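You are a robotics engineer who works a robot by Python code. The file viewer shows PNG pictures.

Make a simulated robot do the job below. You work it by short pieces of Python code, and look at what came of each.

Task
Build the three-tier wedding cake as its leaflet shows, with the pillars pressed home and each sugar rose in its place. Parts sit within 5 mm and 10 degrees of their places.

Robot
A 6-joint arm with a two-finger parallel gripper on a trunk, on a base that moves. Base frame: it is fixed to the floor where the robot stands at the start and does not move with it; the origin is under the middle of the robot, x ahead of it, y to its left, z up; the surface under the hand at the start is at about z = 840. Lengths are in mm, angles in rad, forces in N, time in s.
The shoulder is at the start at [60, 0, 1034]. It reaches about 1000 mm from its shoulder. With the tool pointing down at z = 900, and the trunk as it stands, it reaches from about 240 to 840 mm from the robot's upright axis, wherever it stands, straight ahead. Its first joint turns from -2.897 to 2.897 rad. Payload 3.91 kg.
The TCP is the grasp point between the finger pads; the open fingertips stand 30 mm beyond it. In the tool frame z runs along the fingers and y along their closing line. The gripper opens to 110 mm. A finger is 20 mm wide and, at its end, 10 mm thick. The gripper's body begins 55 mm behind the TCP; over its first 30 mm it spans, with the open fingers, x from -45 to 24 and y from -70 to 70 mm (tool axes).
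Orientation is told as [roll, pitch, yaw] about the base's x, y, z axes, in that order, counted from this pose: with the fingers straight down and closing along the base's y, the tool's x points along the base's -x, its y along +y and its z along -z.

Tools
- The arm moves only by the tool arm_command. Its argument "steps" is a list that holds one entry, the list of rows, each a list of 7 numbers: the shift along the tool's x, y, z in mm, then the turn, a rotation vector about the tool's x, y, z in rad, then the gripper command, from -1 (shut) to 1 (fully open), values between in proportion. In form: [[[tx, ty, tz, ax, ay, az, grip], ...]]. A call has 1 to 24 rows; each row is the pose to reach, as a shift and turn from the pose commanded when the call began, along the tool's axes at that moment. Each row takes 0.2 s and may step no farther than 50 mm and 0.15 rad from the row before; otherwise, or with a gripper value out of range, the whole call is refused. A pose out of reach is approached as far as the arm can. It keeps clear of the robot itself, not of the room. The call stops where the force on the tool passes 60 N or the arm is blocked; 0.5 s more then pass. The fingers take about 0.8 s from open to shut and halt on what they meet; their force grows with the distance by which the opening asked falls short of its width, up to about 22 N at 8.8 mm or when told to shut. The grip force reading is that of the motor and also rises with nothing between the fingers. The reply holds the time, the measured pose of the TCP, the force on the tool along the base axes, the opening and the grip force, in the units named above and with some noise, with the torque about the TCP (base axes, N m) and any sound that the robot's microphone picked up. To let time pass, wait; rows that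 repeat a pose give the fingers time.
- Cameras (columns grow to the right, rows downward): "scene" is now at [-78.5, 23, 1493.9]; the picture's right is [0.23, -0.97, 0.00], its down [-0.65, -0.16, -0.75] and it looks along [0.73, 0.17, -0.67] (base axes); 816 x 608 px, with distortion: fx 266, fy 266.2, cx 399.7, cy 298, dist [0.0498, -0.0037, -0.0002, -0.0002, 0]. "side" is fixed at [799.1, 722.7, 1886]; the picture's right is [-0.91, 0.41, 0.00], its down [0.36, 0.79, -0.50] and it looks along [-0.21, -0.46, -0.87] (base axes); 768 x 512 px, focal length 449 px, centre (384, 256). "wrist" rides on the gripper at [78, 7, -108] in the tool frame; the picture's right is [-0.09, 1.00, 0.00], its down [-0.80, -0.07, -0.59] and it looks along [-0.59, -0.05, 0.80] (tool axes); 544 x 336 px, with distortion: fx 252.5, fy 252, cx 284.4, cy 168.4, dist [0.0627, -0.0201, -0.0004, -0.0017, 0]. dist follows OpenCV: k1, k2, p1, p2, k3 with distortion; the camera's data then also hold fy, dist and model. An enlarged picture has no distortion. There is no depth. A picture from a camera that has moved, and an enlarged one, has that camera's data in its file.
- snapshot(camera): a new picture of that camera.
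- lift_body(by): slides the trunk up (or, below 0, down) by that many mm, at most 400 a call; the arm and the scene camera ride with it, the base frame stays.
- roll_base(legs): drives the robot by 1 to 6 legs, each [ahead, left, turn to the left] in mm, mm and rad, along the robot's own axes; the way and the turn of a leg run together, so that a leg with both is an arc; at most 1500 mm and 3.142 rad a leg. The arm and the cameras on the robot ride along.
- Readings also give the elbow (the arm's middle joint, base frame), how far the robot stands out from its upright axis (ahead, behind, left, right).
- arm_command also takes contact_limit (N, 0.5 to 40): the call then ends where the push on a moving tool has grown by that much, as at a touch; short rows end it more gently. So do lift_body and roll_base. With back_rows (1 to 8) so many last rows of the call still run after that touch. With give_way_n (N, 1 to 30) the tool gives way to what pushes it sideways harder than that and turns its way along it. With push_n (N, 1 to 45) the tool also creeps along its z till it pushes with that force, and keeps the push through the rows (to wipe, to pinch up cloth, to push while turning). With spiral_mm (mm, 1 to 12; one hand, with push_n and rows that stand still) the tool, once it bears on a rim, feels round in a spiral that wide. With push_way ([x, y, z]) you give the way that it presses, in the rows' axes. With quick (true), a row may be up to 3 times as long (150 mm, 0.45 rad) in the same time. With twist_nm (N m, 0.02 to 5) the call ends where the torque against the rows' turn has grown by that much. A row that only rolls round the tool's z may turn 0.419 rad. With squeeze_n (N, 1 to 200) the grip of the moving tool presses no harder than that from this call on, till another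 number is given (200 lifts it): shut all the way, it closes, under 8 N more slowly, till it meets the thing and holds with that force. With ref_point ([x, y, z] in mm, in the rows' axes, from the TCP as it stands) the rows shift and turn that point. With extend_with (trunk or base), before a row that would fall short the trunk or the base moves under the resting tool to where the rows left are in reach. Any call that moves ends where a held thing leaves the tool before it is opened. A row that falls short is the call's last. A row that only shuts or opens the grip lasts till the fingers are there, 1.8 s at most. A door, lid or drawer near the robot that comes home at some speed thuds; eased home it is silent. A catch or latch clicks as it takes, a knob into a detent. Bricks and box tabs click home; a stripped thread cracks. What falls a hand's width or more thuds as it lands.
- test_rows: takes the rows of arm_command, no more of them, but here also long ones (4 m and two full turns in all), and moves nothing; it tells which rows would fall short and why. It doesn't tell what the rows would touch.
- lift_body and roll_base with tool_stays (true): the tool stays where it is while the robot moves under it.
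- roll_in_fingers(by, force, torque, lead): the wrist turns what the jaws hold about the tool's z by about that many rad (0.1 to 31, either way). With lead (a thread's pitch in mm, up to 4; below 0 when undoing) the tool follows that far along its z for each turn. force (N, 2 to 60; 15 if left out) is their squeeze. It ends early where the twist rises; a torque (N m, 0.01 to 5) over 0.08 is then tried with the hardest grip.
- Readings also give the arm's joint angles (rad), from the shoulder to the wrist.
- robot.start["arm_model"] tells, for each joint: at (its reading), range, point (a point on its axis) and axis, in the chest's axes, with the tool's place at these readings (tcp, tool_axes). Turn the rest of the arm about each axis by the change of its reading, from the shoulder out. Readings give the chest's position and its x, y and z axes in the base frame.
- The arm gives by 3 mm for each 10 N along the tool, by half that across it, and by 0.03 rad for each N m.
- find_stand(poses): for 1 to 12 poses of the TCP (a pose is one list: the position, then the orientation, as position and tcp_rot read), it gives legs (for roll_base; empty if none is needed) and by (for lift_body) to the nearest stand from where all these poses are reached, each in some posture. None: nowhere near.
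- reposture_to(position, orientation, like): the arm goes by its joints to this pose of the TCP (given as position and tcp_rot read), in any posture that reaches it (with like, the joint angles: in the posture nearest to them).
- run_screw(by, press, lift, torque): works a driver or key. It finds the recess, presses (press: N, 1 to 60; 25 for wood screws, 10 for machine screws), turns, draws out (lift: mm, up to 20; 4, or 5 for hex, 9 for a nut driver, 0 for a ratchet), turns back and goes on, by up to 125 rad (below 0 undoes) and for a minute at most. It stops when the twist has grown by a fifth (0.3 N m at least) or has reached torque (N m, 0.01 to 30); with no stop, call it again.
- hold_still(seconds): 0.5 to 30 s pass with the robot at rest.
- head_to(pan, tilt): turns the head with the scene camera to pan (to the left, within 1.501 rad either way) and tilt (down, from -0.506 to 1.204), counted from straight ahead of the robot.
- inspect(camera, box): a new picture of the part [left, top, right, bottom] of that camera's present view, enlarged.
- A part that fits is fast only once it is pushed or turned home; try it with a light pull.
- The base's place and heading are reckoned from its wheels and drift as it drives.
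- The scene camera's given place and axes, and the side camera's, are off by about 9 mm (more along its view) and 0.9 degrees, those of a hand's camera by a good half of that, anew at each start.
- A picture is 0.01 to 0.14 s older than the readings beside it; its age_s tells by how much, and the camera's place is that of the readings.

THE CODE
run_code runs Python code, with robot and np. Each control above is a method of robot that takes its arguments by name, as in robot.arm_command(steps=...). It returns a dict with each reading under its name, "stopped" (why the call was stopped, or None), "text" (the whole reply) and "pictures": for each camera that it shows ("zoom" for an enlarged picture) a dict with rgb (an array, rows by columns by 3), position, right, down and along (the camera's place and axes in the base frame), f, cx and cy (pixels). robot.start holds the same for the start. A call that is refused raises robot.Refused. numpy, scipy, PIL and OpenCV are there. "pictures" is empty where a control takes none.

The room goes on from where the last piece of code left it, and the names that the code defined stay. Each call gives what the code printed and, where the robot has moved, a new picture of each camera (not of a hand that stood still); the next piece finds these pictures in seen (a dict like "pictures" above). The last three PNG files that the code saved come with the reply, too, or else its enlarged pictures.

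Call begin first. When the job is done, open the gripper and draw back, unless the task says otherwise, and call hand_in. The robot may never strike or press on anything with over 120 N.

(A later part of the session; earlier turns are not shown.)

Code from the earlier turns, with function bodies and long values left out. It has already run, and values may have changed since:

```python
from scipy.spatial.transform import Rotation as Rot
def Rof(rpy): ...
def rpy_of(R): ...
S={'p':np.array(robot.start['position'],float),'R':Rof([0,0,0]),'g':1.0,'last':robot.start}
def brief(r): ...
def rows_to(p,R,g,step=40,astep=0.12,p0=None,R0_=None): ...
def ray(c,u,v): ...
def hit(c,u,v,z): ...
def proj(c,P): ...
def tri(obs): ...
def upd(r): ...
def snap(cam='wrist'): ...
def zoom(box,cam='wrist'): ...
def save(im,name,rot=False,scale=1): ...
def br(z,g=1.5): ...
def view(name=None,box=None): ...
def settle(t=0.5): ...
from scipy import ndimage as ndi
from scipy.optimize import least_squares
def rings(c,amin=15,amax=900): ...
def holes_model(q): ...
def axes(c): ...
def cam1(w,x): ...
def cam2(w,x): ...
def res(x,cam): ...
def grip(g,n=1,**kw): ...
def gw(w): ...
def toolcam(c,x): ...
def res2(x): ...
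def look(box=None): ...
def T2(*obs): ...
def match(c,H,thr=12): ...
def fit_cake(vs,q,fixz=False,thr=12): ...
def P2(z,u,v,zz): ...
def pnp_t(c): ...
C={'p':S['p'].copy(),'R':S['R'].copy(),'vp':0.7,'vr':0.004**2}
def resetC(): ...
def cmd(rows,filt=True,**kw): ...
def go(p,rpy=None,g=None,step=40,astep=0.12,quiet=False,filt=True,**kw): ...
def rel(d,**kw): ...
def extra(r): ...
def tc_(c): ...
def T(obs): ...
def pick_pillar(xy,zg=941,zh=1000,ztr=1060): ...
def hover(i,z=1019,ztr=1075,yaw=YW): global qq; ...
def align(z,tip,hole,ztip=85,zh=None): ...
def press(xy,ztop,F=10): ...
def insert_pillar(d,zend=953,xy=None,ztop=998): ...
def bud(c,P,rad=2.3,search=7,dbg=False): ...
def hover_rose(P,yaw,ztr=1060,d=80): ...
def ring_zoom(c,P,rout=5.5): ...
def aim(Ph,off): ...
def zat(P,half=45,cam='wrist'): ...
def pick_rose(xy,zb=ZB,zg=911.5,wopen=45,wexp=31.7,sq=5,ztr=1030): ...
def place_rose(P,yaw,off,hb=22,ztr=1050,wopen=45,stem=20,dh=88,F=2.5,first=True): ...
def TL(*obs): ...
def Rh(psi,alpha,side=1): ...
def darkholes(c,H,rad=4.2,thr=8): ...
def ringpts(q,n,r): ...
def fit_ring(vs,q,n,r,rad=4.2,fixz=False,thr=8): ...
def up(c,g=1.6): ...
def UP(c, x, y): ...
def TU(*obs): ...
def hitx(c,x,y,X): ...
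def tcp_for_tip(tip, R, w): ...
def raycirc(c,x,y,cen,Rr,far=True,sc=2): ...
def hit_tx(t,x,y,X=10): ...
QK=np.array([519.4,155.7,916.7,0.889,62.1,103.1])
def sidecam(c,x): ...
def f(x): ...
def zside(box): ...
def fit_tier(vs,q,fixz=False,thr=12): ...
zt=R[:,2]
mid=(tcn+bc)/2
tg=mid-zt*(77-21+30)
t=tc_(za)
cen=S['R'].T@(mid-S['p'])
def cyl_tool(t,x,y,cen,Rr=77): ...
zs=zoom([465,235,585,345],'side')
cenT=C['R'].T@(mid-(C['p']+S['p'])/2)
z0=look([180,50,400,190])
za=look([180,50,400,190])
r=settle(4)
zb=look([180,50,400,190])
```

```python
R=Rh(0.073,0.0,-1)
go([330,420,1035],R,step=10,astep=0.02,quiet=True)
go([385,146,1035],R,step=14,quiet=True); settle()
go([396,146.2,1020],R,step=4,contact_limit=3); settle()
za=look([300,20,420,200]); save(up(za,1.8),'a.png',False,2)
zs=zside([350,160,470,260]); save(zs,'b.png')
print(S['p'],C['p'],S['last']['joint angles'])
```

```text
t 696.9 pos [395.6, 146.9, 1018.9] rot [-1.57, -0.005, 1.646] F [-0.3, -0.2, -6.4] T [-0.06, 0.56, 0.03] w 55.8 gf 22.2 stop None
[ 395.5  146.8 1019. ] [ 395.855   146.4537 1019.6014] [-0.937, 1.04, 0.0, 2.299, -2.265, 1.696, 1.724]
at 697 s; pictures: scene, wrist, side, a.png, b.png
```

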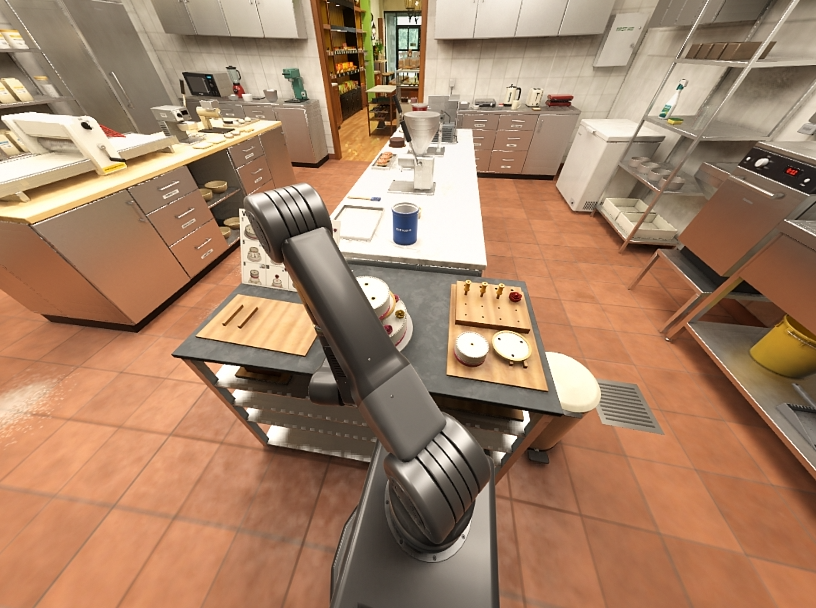

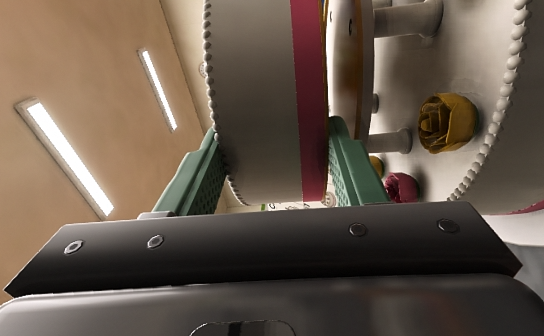

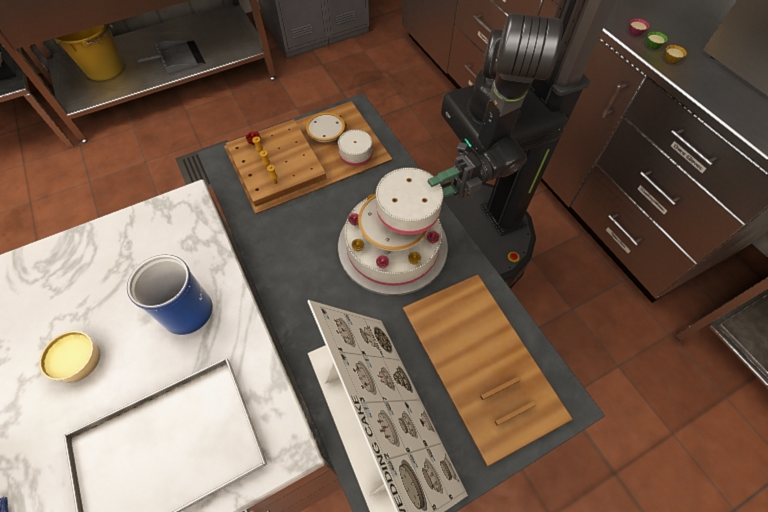

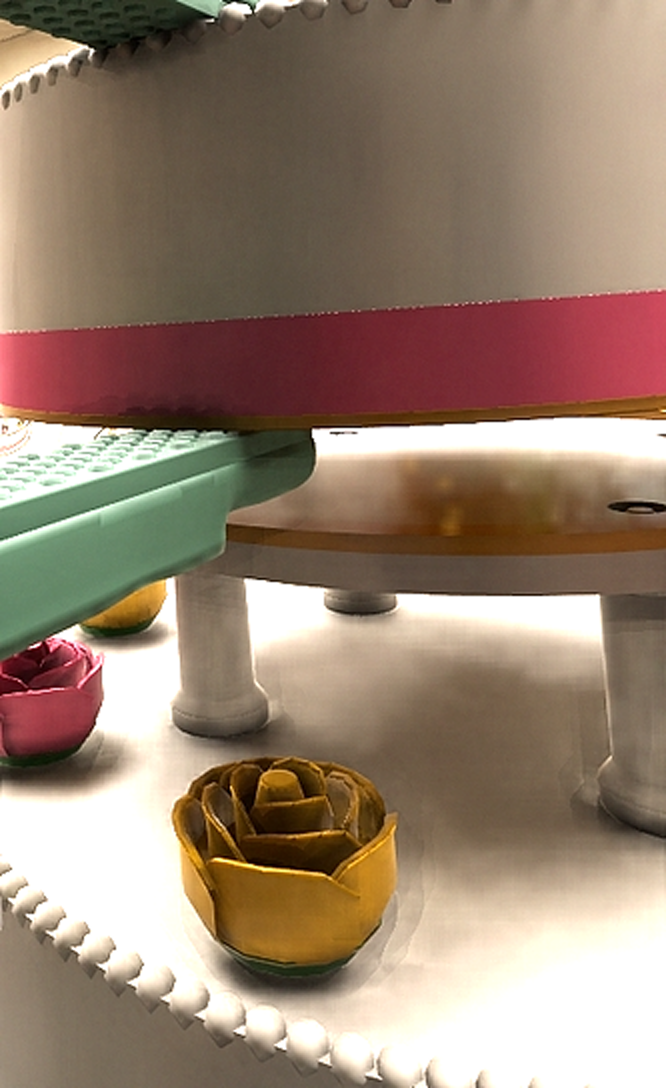

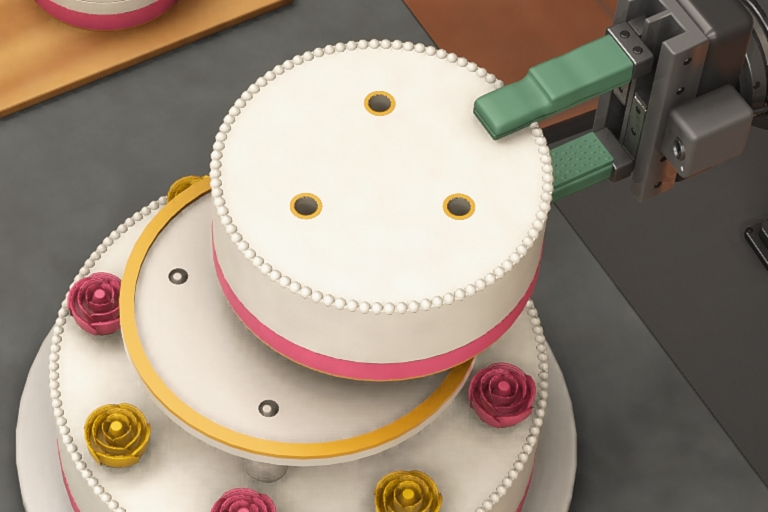

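```python
ob=[(7,22,280,777),(1,0,221,720),(0,0,361,605),(2,56-5.6,644,509),(6,22,52,645)]
def f(x):
    Hh=holes_model([x[0],x[1],x[2],x[3],62.1,103.1])
    return np.r_[np.concatenate([proj(za,Hh[i]+[0,0,h])[0]-UP(za,u,v) for i,h,u,v in ob]),(x[3]-0.889)*200]
s=least_squares(f,QK[:4]); print(s.x,s.fun.round(1)); QN=s.x
ztop=S['p'][2]+28.3-(QN[2]-QK[2])
hs=np.array([hit(zs,u,v,ztop) for u,v in [(306,206),(459,206),(380,103)]]); ct=hs.mean(0); print(ct,np.linalg.norm(hs-ct,axis=1),np.degrees(np.arctan2(*(hs-ct)[:,1::-1].T)))
print('offset by side cam',ct[:2]-QK[:2],' by hand cam',(S['p']+S['R']@cenT)[:2]-QN[:2])
tip=S['p']+S['R']@[0,28,29.3]; print('tip radius',np.linalg.norm(tip[:2]-QN[:2]))
print('rim pts',[np.linalg.norm(hit(za,*UP(za,x,y),QN[2]+45.5)[:2]-QN[:2]).round(1) for x,y in [(300,583),(450,594),(600,594)]])
```

```text
[521.8001 156.046  915.3348   0.8882] [-2.  -2.3 -0.8 -2.8  0.6 -2.   3.3  1.1 -0.8  6.2 -0.2]
[ 479.3028  153.1612 1048.6652] [40.2634 39.8464 39.9987] [   6.0966  126.192  -114.3732]
offset by side cam [-40.0972  -2.5388]  by hand cam [-43.7825  -2.2811]
tip radius 97.36094824639693
rim pts [np.float64(86.7), np.float64(86.9), np.float64(87.2)]
at 697 s; pictures: none, as the robot has not moved
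```

```python
r=go(C['p']+[2.6,0.2,-12],step=2,contact_limit=3); assert not r['stopped']
r=go(C['p']+[0,0,-14],step=0.8,contact_limit=3); r=settle(1); brief(r); print(extra(r))
za=look([300,20,420,200]); save(up(za,1.8),'a.png',False,2)
```

```text
t 699.2 pos [397.6, 146.5, 1007.8] rot [-1.57, -0.003, 1.646] F [-0.5, -0.3, -6.8] T [0.0, 0.54, 0.01] w 55.8 gf 22.3 stop None
t 702.5 pos [396.2, 145.8, 1000.0] rot [-1.576, 0.001, 1.648] F [0.1, 0.6, -5.0] T [-0.1, 0.48, 0.08] w 55.8 gf 22.2 stop stopped in row 14: the force on the tool changed by as much as was asked; the commanded pose now lies on the row's line, as far along as the tool got
["stopped in row 14: the force on the tool changed by as much as was asked; the commanded pose now lies on the row's line, as far along as the tool got"]
t 703.5 pos [396.2, 145.7, 1000.0] rot [-1.576, 0.001, 1.648] F [0.3, 0.2, -4.0] T [-0.09, 0.48, 0.03] w 55.8 gf 22.2 stop None
['mean force: [-0.11, 0.7, -4.73]']
at 703 s; pictures: scene, wrist, side, a.png
```

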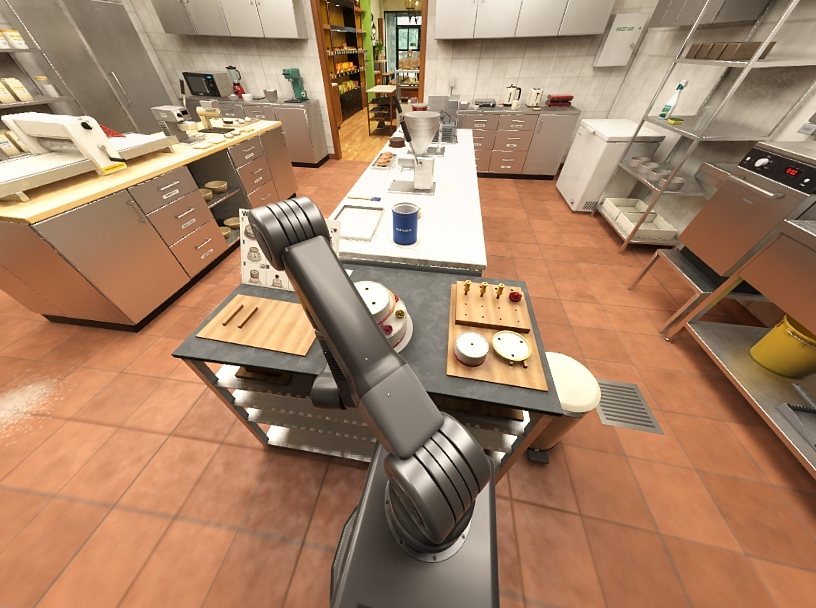

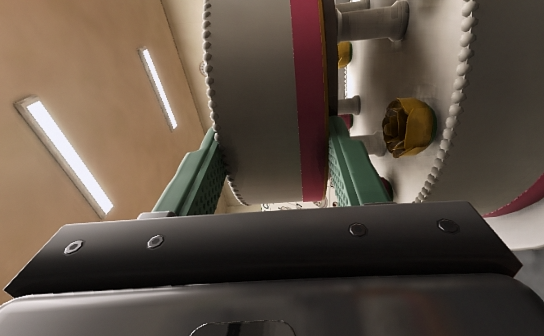

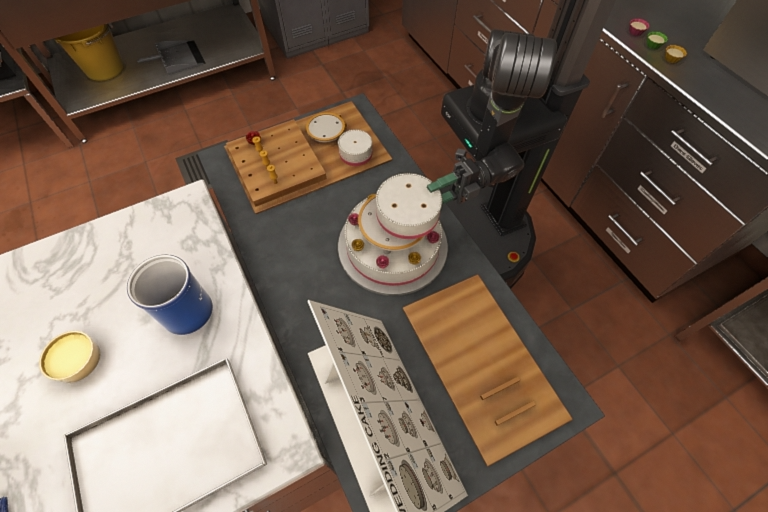

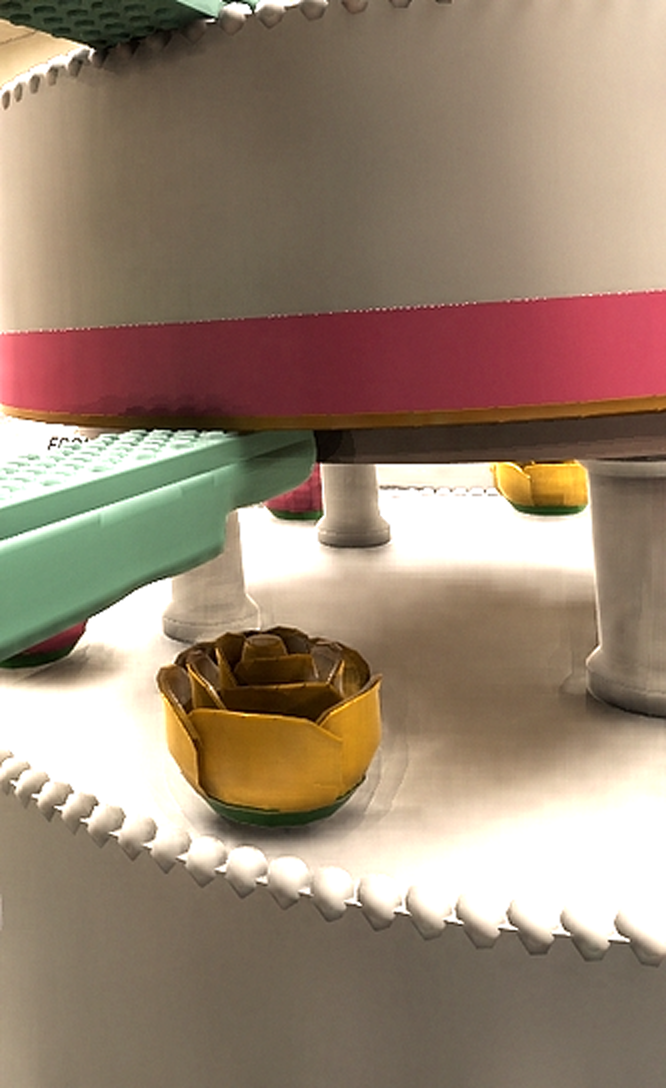

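```python
def tier_side(ztop,show=True):
    zs=zside([350,160,470,260]); save(zs,'b.png')
    c=dict(zs); rs=rings(c,amin=200,amax=1500) if False else None
    im=zs['rgb'].astype(float); g=im[...,0]; 
    m=ndi.binary_fill_holes((im[...,2]<0.6*np.percentile(im[...,2],90)))
    lab,n=ndi.label(m); out=[]
    for l in range(1,n+1):
        mm=lab==l; a=mm.sum()
        if 450<a<1000:
            Y,X=np.nonzero(mm); out.append(hit(zs,X.mean(),Y.mean(),ztop))
    hs=np.array([h for h in out if np.linalg.norm(h[:2]-QK[:2])<95]); 
    ct=hs.mean(0); ang=np.degrees(np.arctan2(*(hs-ct)[:,1::-1].T))
    print(len(hs),'offset',(ct[:2]-QK[:2]).round(1),np.linalg.norm(hs-ct,axis=1).round(1),ang.round(1)); return ct,ang
ct,ang=tier_side(971.1+56.7)
Rr=Rot.from_rotvec(0.012*np.array([-np.sin(0.073),np.cos(0.073),0])).as_matrix()@C['R']
r=go(C['p']+[0,0,-0.8],Rr,step=0.3,quiet=True,filt=False); r=settle(1); brief(r); print(extra(r))
```

```text
code79:13: RuntimeWarning: Mean of empty slice.
  ct=hs.mean(0); ang=np.degrees(np.arctan2(*(hs-ct)[:,1::-1].T))
numpy/_core/_methods.py:144: RuntimeWarning: invalid value encountered in scalar divide
  ret = ret.dtype.type(ret / rcount)
Traceback (most recent call last):
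  File "code79", line 15, in <module>
    ct,ang=tier_side(971.1+56.7)
           ~~~~~~~~~^^^^^^^^^^^^
  File "code79", line 13, in tier_side
    ct=hs.mean(0); ang=np.degrees(np.arctan2(*(hs-ct)[:,1::-1].T))
                                              ~~~~~~~^^^^^^^^^
IndexError: too many indices for array: array is 1-dimensional, but 2 were indexed
at 703 s; pictures: b.png
```

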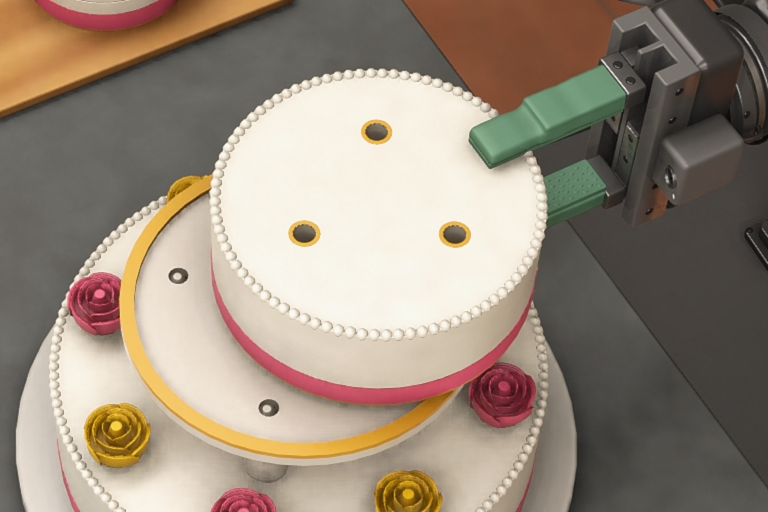

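```python
def tier_side(ztop,box=[350,160,470,260]):
    zs=zside(box); save(zs,'b.png')
    im=zs['rgb'].astype(float)
    m=(im[...,2]<0.6*np.percentile(im[...,2],90))
    lab,n=ndi.label(m); out=[]
    for l,sl in enumerate(ndi.find_objects(lab)):
        mm=ndi.binary_fill_holes(lab[sl]==l+1); a=mm.sum()
        if 450<a<1000 and 25<mm.shape[1]<42 and 20<mm.shape[0]<36:
            Y,X=np.nonzero(mm); out.append(hit(zs,X.mean()+sl[1].start,Y.mean()+sl[0].start,ztop))
    hs=np.array([h for h in out if np.linalg.norm(h[:2]-QK[:2])<95]); 
    ct=hs.mean(0); ang=np.degrees(np.arctan2(*(hs-ct)[:,1::-1].T))
    print(len(hs),'offset',(ct[:2]-QK[:2]).round(1),np.linalg.norm(hs-ct,axis=1).round(1),ang.round(1)); return ct,ang
ct,ang=tier_side(971.1+56.7)
Rr=Rot.from_rotvec(0.012*np.array([-np.sin(0.073),np.cos(0.073),0])).as_matrix()@C['R']
r=go(C['p']+[0,0,-0.8],Rr,step=0.3,quiet=True,filt=False); r=settle(1); brief(r); print(extra(r))
```

```text
3 offset [-39.6  -2.8] [40.  40.  40.1] [-114.     5.8  126. ]
t 705.4 pos [396.2, 145.8, 999.8] rot [-1.575, -0.001, 1.647] F [1.1, 0.5, 2.1] T [0.07, -0.04, 0.02] w 55.8 gf 21.7 stop None
['mean force: [0.28, 0.44, 2.25]']
at 705 s; pictures: scene, wrist, side, b.png
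```

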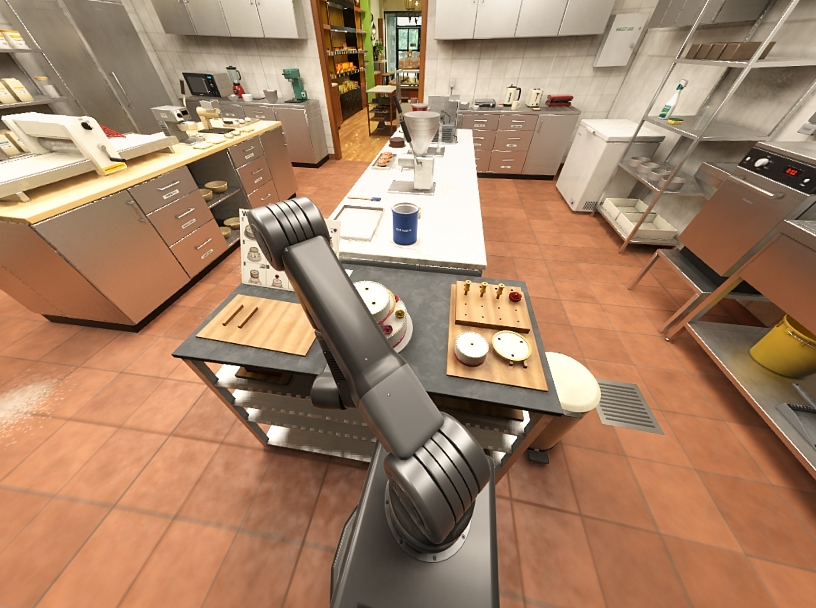

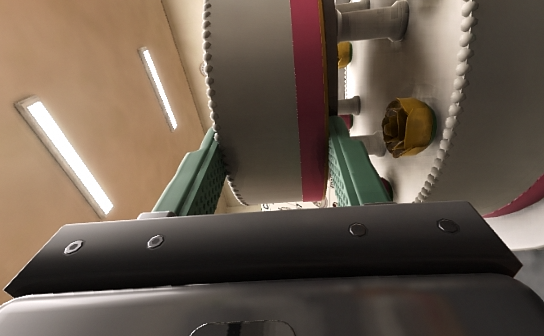

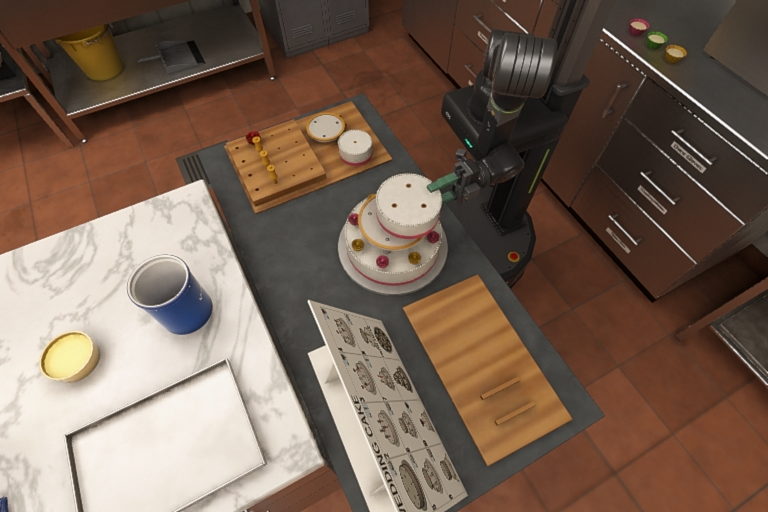

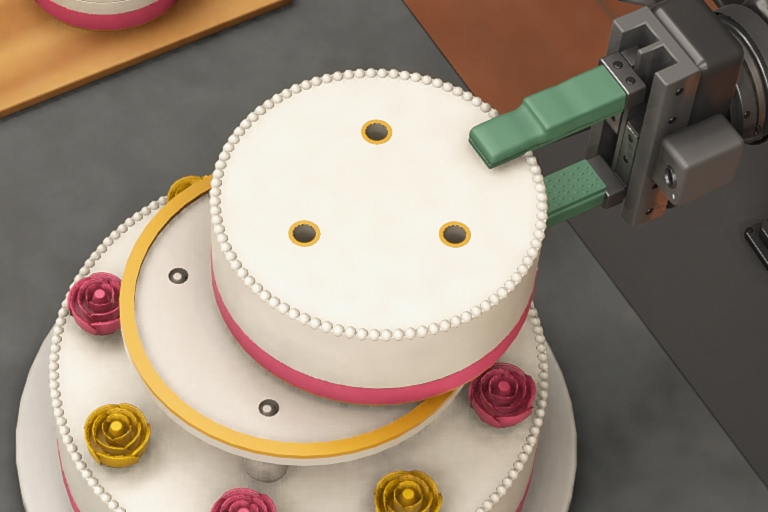

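```python
go(C['p']+[0,0,0.6],quiet=True,filt=False)
r=grip(gw(61)); r=settle(1); brief(r); print(extra(r))
za=look([300,20,420,200]); 
assert abs(r['mean force'][2])<1
r=grip(gw(68)); r=settle(1)
zb=look([300,20,420,200]); save(np.hstack([up(za,1.8),up(zb,1.8)]),'a.png',False,1.5)
r=go(C['p']-np.array([np.cos(0.073),np.sin(0.073),0])*45,step=5,contact_limit=3)
ct,ang=tier_side(971.1+56.7)
```

```text
t 709.0 pos [396.2, 146.4, 999.4] rot [-1.557, 0.001, 1.65] F [0.2, -0.4, -0.1] T [0.01, 0.0, 0.0] w 60.7 gf 0.1 stop None
['mean force: [0.05, 0.24, 0.25]']
t 712.9 pos [352.6, 142.3, 998.7] rot [-1.557, 0.001, 1.65] F [-0.1, 0.2, -1.6] T [0.0, 0.02, 0.01] w 68.0 gf 0.1 stop None
3 offset [-39.4  -2.8] [40.1 40.1 40. ] [-114.1    6.   126. ]
at 713 s; pictures: scene, wrist, side, a.png, b.png
```

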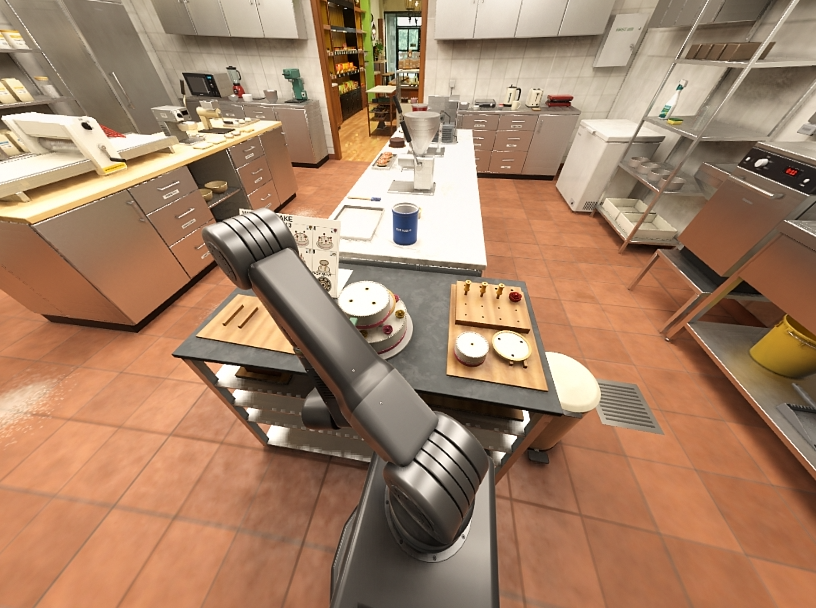

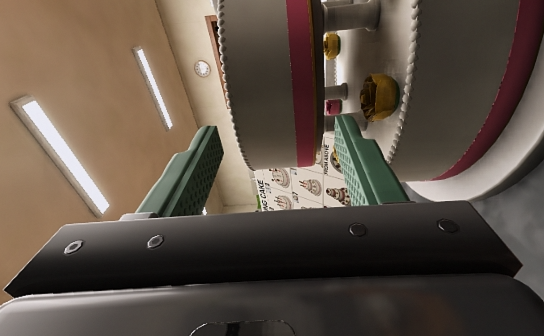

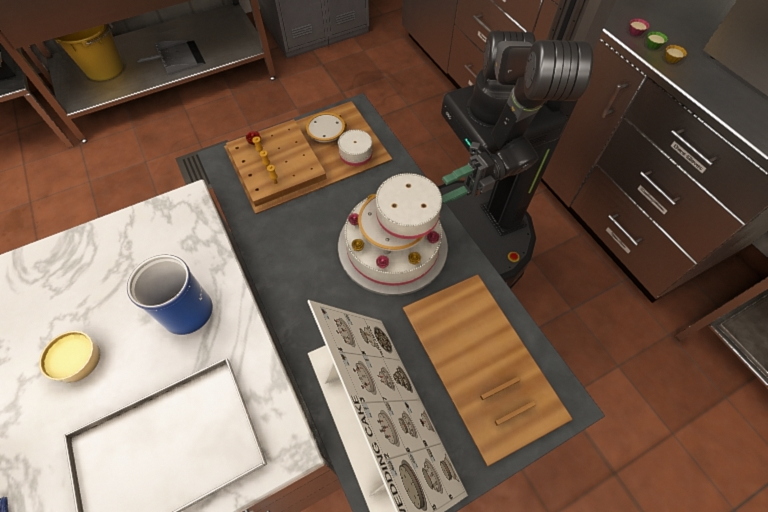

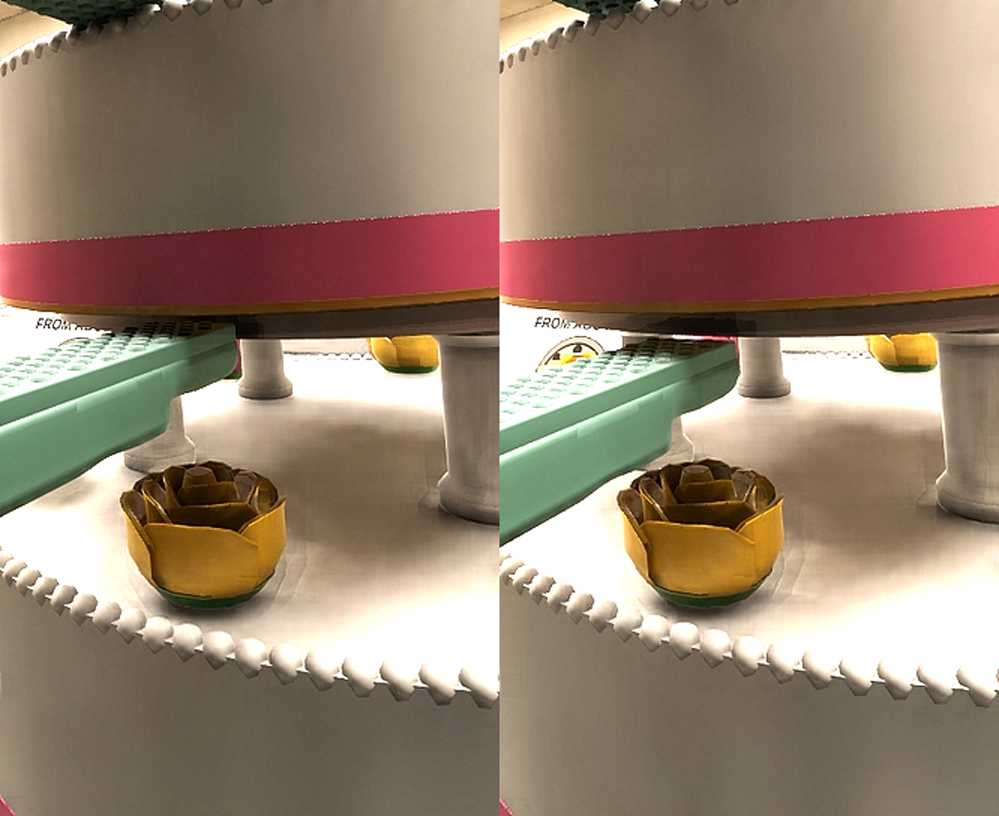

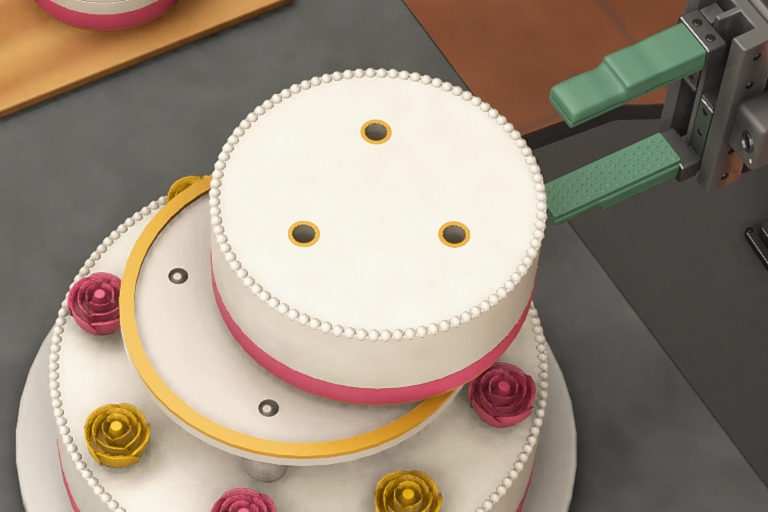

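```python
go([330,150,1130],quiet=True)
print(robot.test_rows(steps=[rows_to([380,150,1150],Rof([0,0,1.57]),1,4000,7,C['p'],C['R'])+rows_to([440,150,1130],Rof([0,0,0.07]),1,4000,7,C['p'],C['R'])])['text'])
go([380,150,1150],[0,0,1.57],gw(80),quiet=True)
vs=[]
for p,o in [([460,140,1140],[0,0,0.9]),([450,152,1130],[0,0,0.07])]:
    go(p,o,1,quiet=True); settle(); vs.append(look())
QM=fit_tier(vs,[480,153,1028,0.104]); print(S['last']['joint angles'])
```

```text
every row is in reach
tier [ 481.534  152.982 1028.878    0.103] deg 5.9 rms 0.55 [3, 3]
[-0.744, 0.478, 0.0, 1.482, 0.003, 1.183, 0.677]
at 722 s; pictures: scene, wrist, side
```

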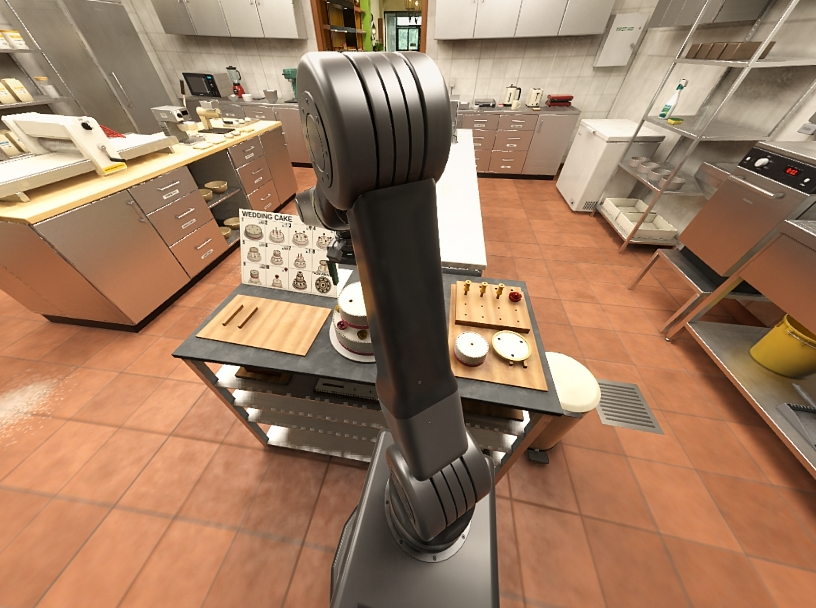

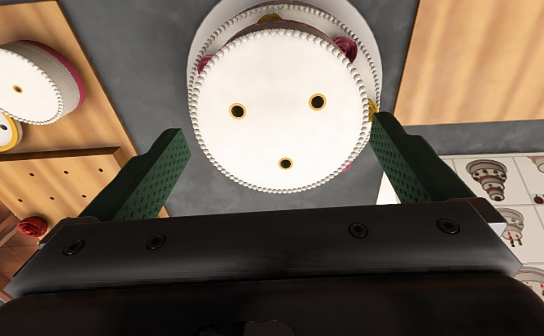

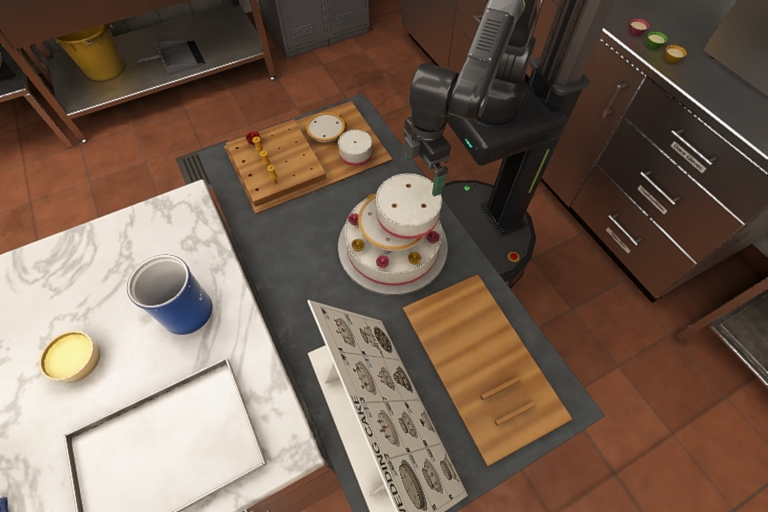

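```python
u=np.array([39.4,2.8,0]); u/=np.linalg.norm(u); yaw=np.arctan2(u[1],u[0])
c0=np.array([QM[0],QM[1],0])
go(c0-u*92+[0,0,1100],[0,0,yaw],gw(80),quiet=True)
r=go(c0-u*92+[0,0,1010],step=15,contact_limit=3); assert not r['stopped']
r=go(c0-u*50+[0,0,1010],step=2,contact_limit=8); r=settle(); print(extra(r))
ct,ang=tier_side(971.1+56.7-1)
```

```text
t 726.8 pos [389.0, 147.4, 1011.6] rot [0.001, -0.004, 0.069] F [-0.6, -0.4, 0.4] T [0.03, 0.01, 0.03] w 79.6 gf 0.0 stop None
t 731.6 pos [431.7, 148.8, 1010.1] rot [-0.002, 0.0, 0.068] F [-3.0, 1.1, 1.3] T [0.04, 0.09, 0.01] w 80.3 gf 1.1 stop None
['mean force: [-3.03, 0.9, 1.08]']
3 offset [-12.1  -1.3] [40.5 39.8 40.6] [-113.1  127.8    8.2]
at 732 s; pictures: scene, wrist, side, b.png
```

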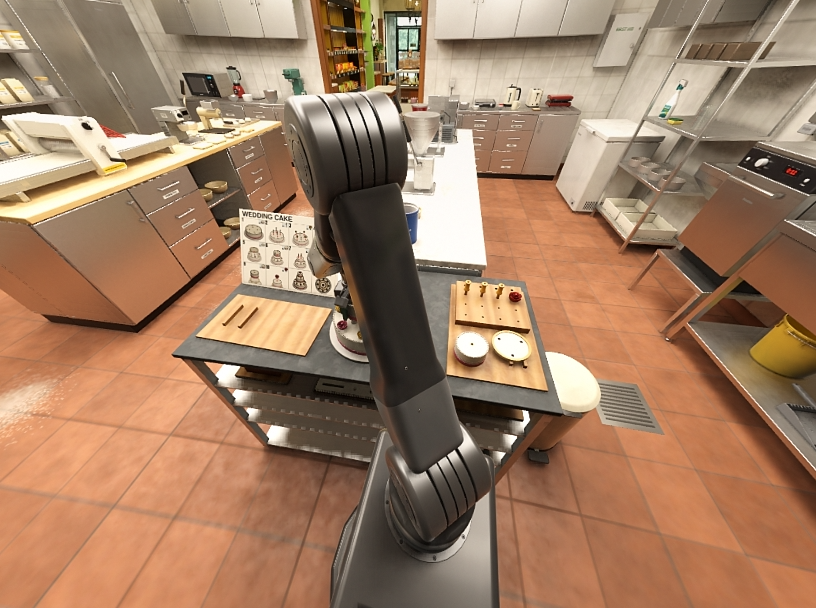

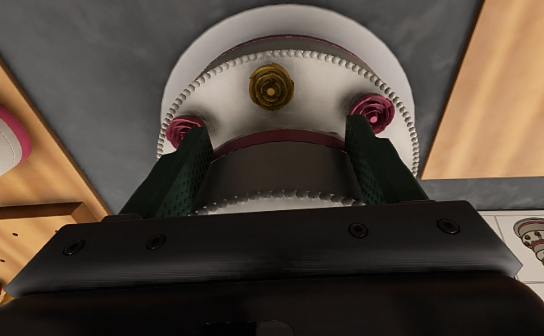

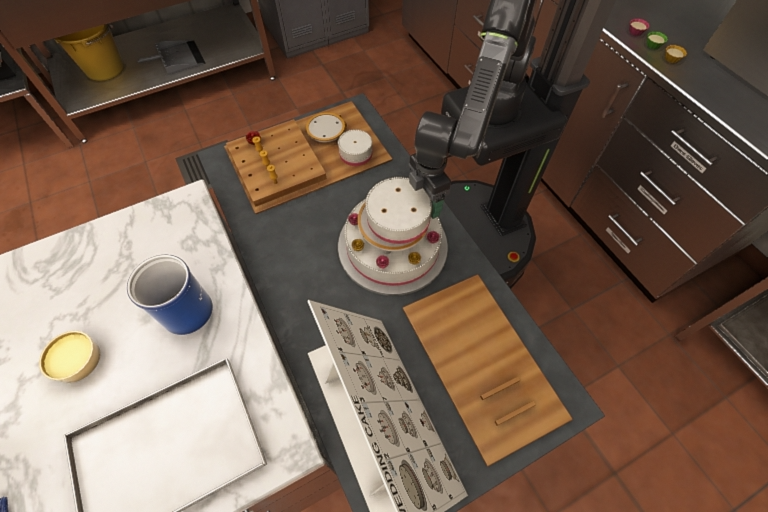

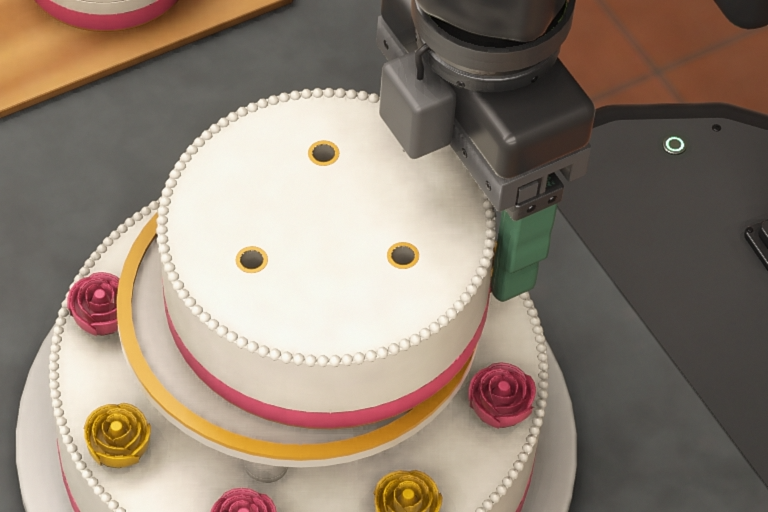

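```python
r=go(C['p']+u*12.5+[0,0.6,0],step=1,contact_limit=5); r=settle(); print(extra(r))
r=go(C['p']-u*12,step=2); settle()
ct,ang=tier_side(968.1+56.7)
```

```text
t 735.0 pos [442.8, 150.1, 1009.6] rot [-0.001, 0.001, 0.066] F [-3.3, -0.2, 1.4] T [-0.02, 0.05, 0.02] w 79.9 gf 1.3 stop None
['mean force: [-3.06, -0.06, 1.36]']
t 737.2 pos [431.8, 150.6, 1009.2] rot [-0.004, -0.001, 0.069] F [0.0, 0.1, 0.1] T [0.0, 0.03, 0.02] w 79.7 gf 0.1 stop None
3 offset [-0.5  0.3] [40.1 40.  40.1] [-113.1  127.     7.1]
at 738 s; pictures: scene, wrist, side, b.png
```

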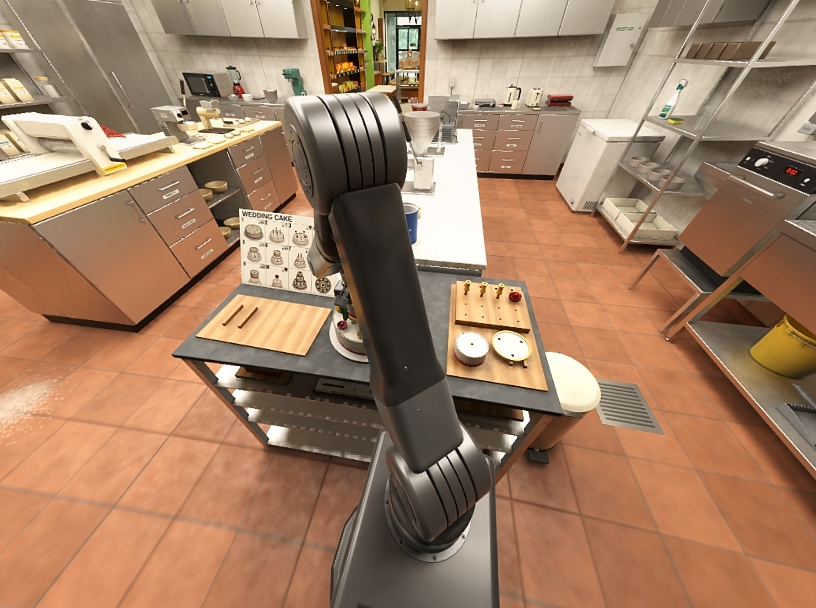

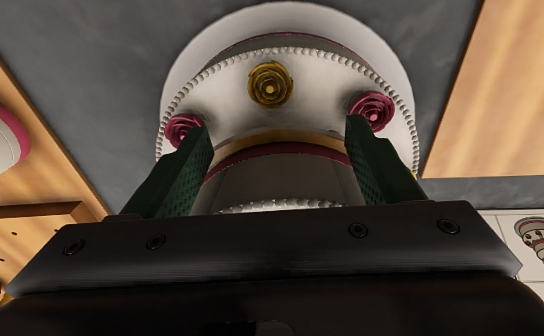

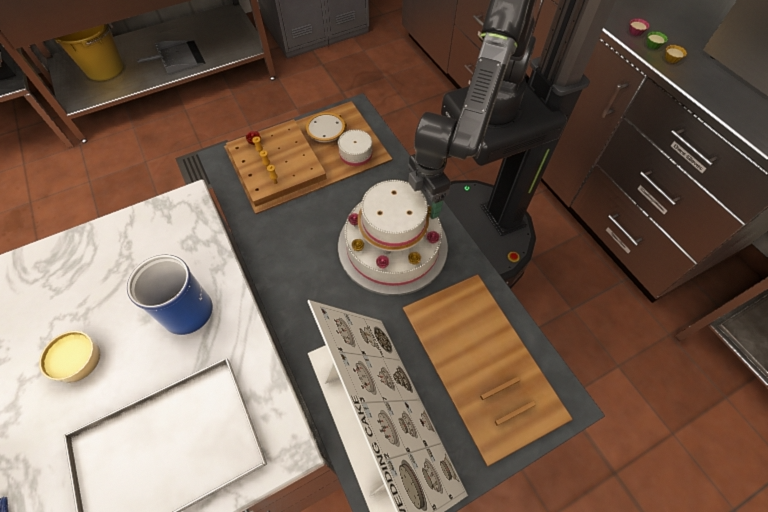

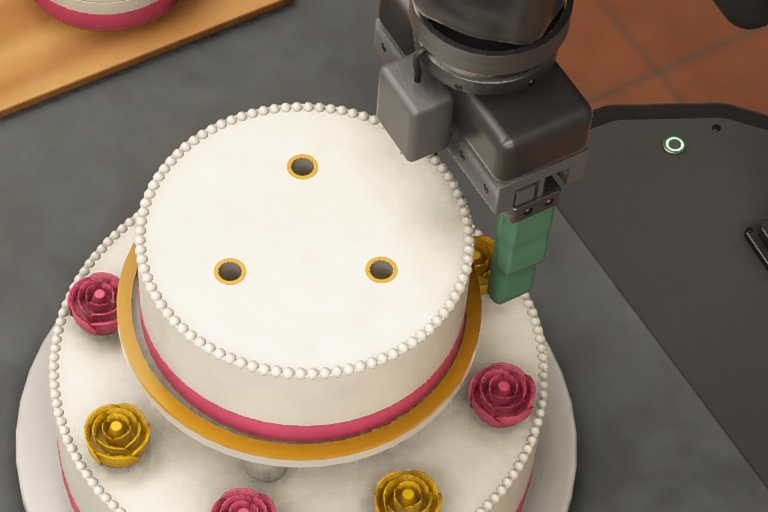

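```python
go([400,148,1030],step=15,quiet=True)
go([385,147,1020],[0,-0.55,yaw],1,quiet=True); settle()
za=look([180,60,380,190]); save(br(za,1.5),'a.png',True,2)
go([400,148,1140],[0,0,yaw],quiet=True)
vs=[]
for p,o in [([490,140,1130],[0,0,0.9]),([490,155,1125],[0,0,0.06])]:
    go(p,o,1,quiet=True); settle(); vs.append(look())
QM=fit_tier(vs,[521,155.8,1025.5,0.12])
go([560,-100,1130],[0,0,0.06],quiet=True)
go([680,-190,990],[0,-0.55,0.06],quiet=True); settle(); g0=look([170,90,400,220])
go([747,-160,1000],[0,0,0.06],gw(42),quiet=True); settle(); g1=look([130,40,360,170])
save(np.vstack([br(g0,1.3),br(g1,1.1)]),'b.png',False,2)
```

```text
tier [ 520.014  155.994 1025.681    0.12 ] deg 6.9 rms 0.2 [3, 3]
at 754 s; pictures: scene, wrist, side, a.png, b.png
```

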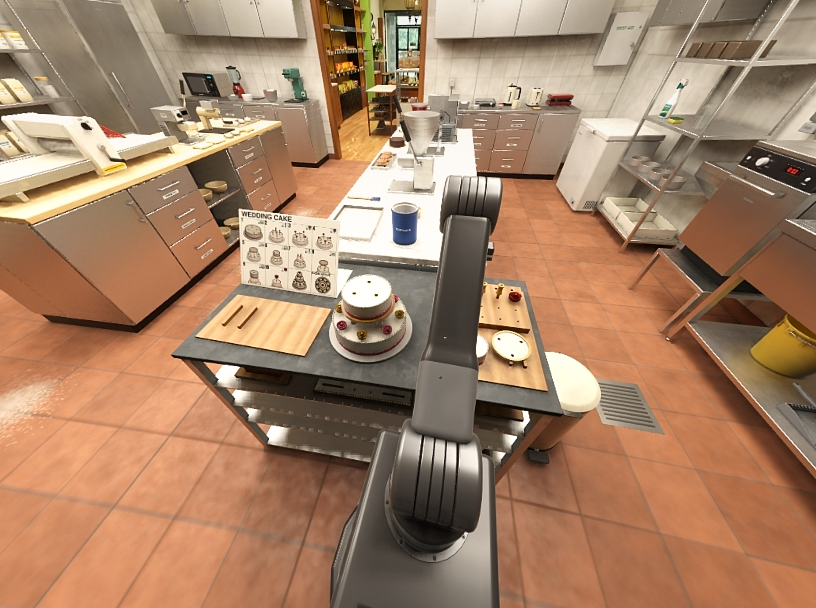

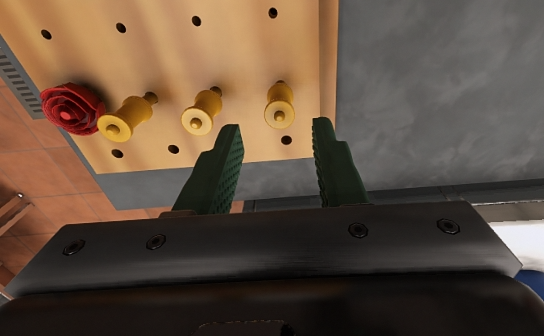

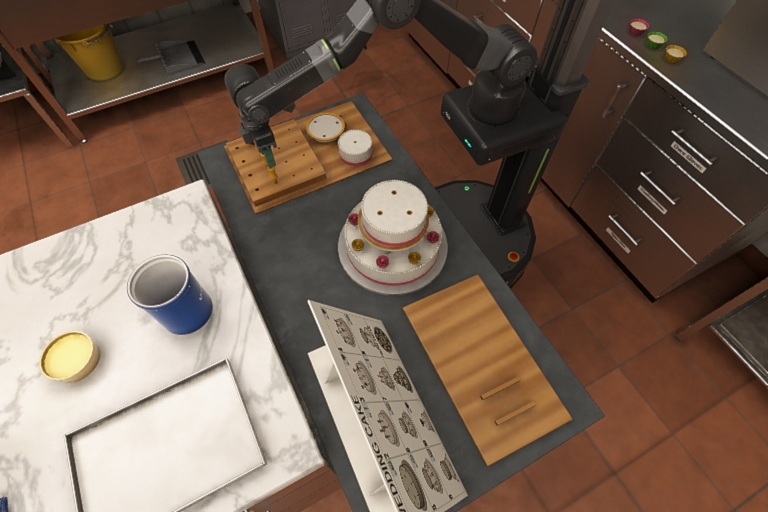

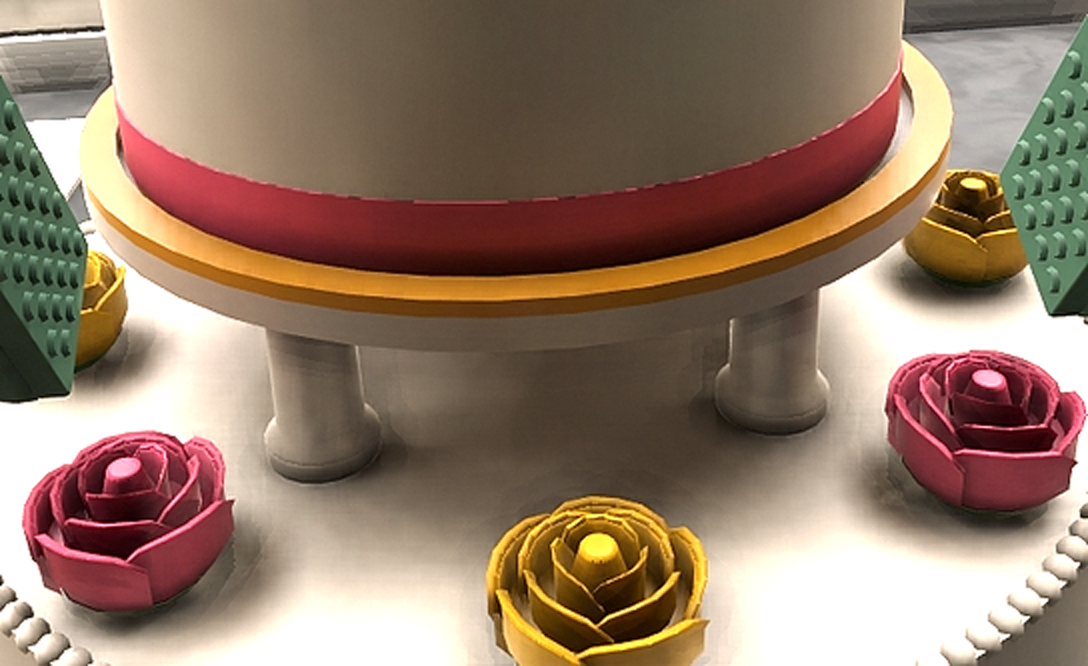

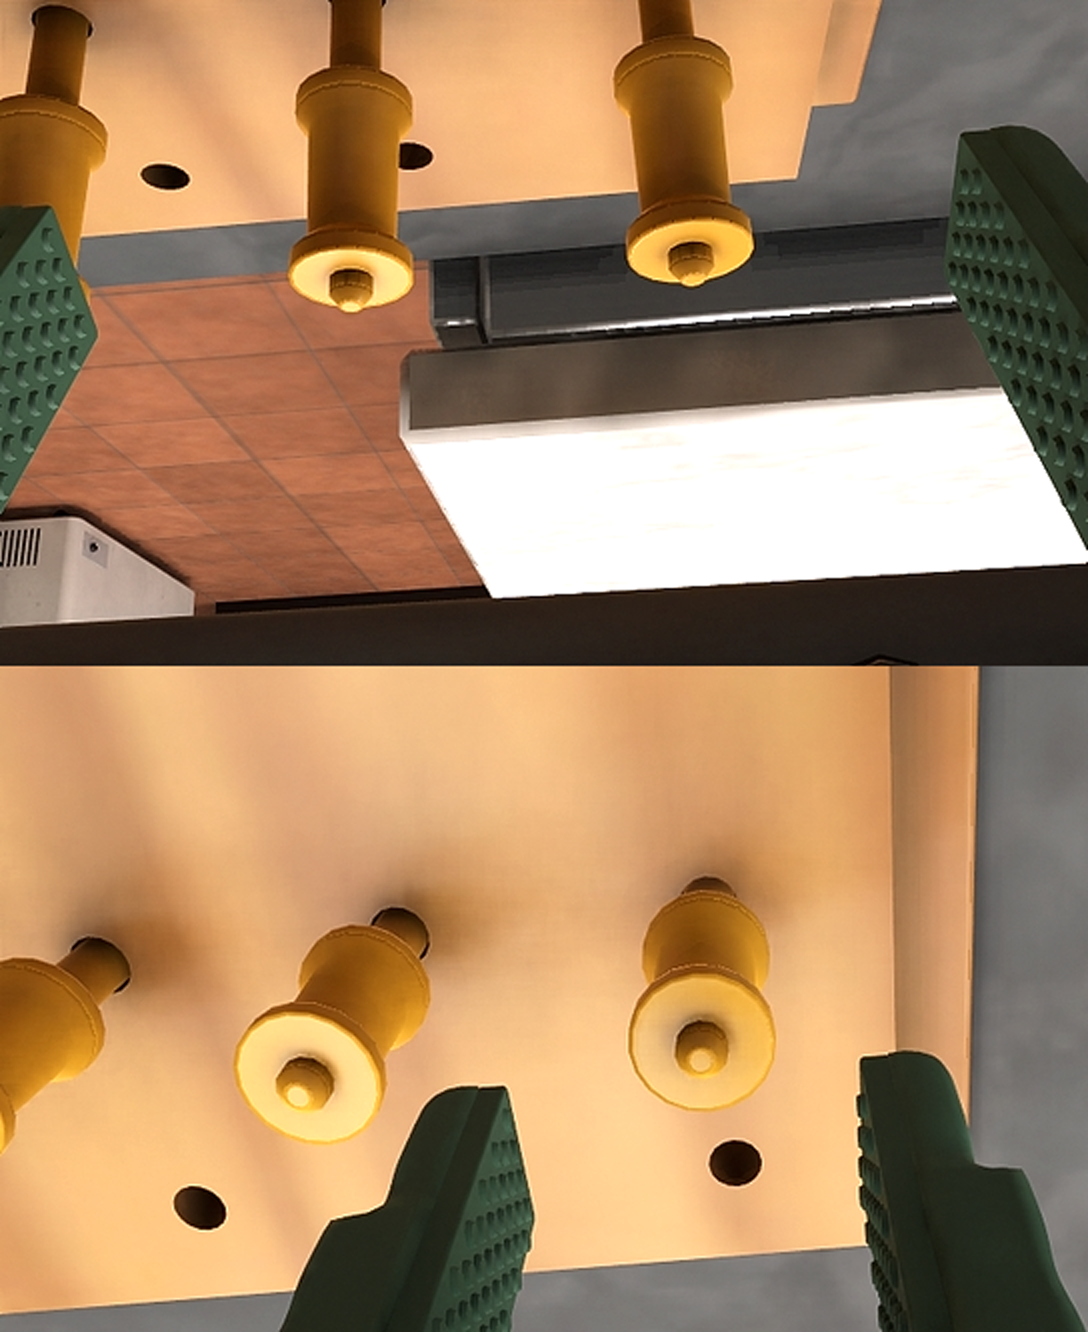

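```python
print('G1 top',T([(g0,690,251),(g1,702,1042-666)]),'G2 top',T([(g0,351,279),(g1,308,1078-666)]))
print('G1 lower flange',T([(g0,673,72),(g1,706,945-666)]),'G2',T([(g0,354,101),(g1,365,985-666)]))
print('empty holes',T([(g0,411,156),(g1,735,1163-666)]) ,T([(g0,165,176),(g1,200,1207-666)]))
print('G3 hole',P2(g1,100,965-666,876),P2(g0,62,25,876))
```

```text
G1 top (array([ 747.1016, -158.8432,  938.6474]), [0.25, 0.25]) G2 top (array([ 750.9488, -218.2522,  938.945 ]), [0.03, 0.03])
G1 lower flange (array([ 745.9878, -158.7317,  901.7208]), [0.22, 0.22]) G2 (array([ 751.5497, -218.66  ,  900.8813]), [0.35, 0.35])
empty holes (array([ 785.7624, -183.0513,  896.4415]), [28.38, 28.38]) (array([ 810.8083, -273.9151,  876.5699]), [0.06, 0.06])
G3 hole [ 755.6591 -277.7966  876.    ] [ 755.954  -277.8535  876.    ]
at 754 s; pictures: none, as the robot has not moved
```

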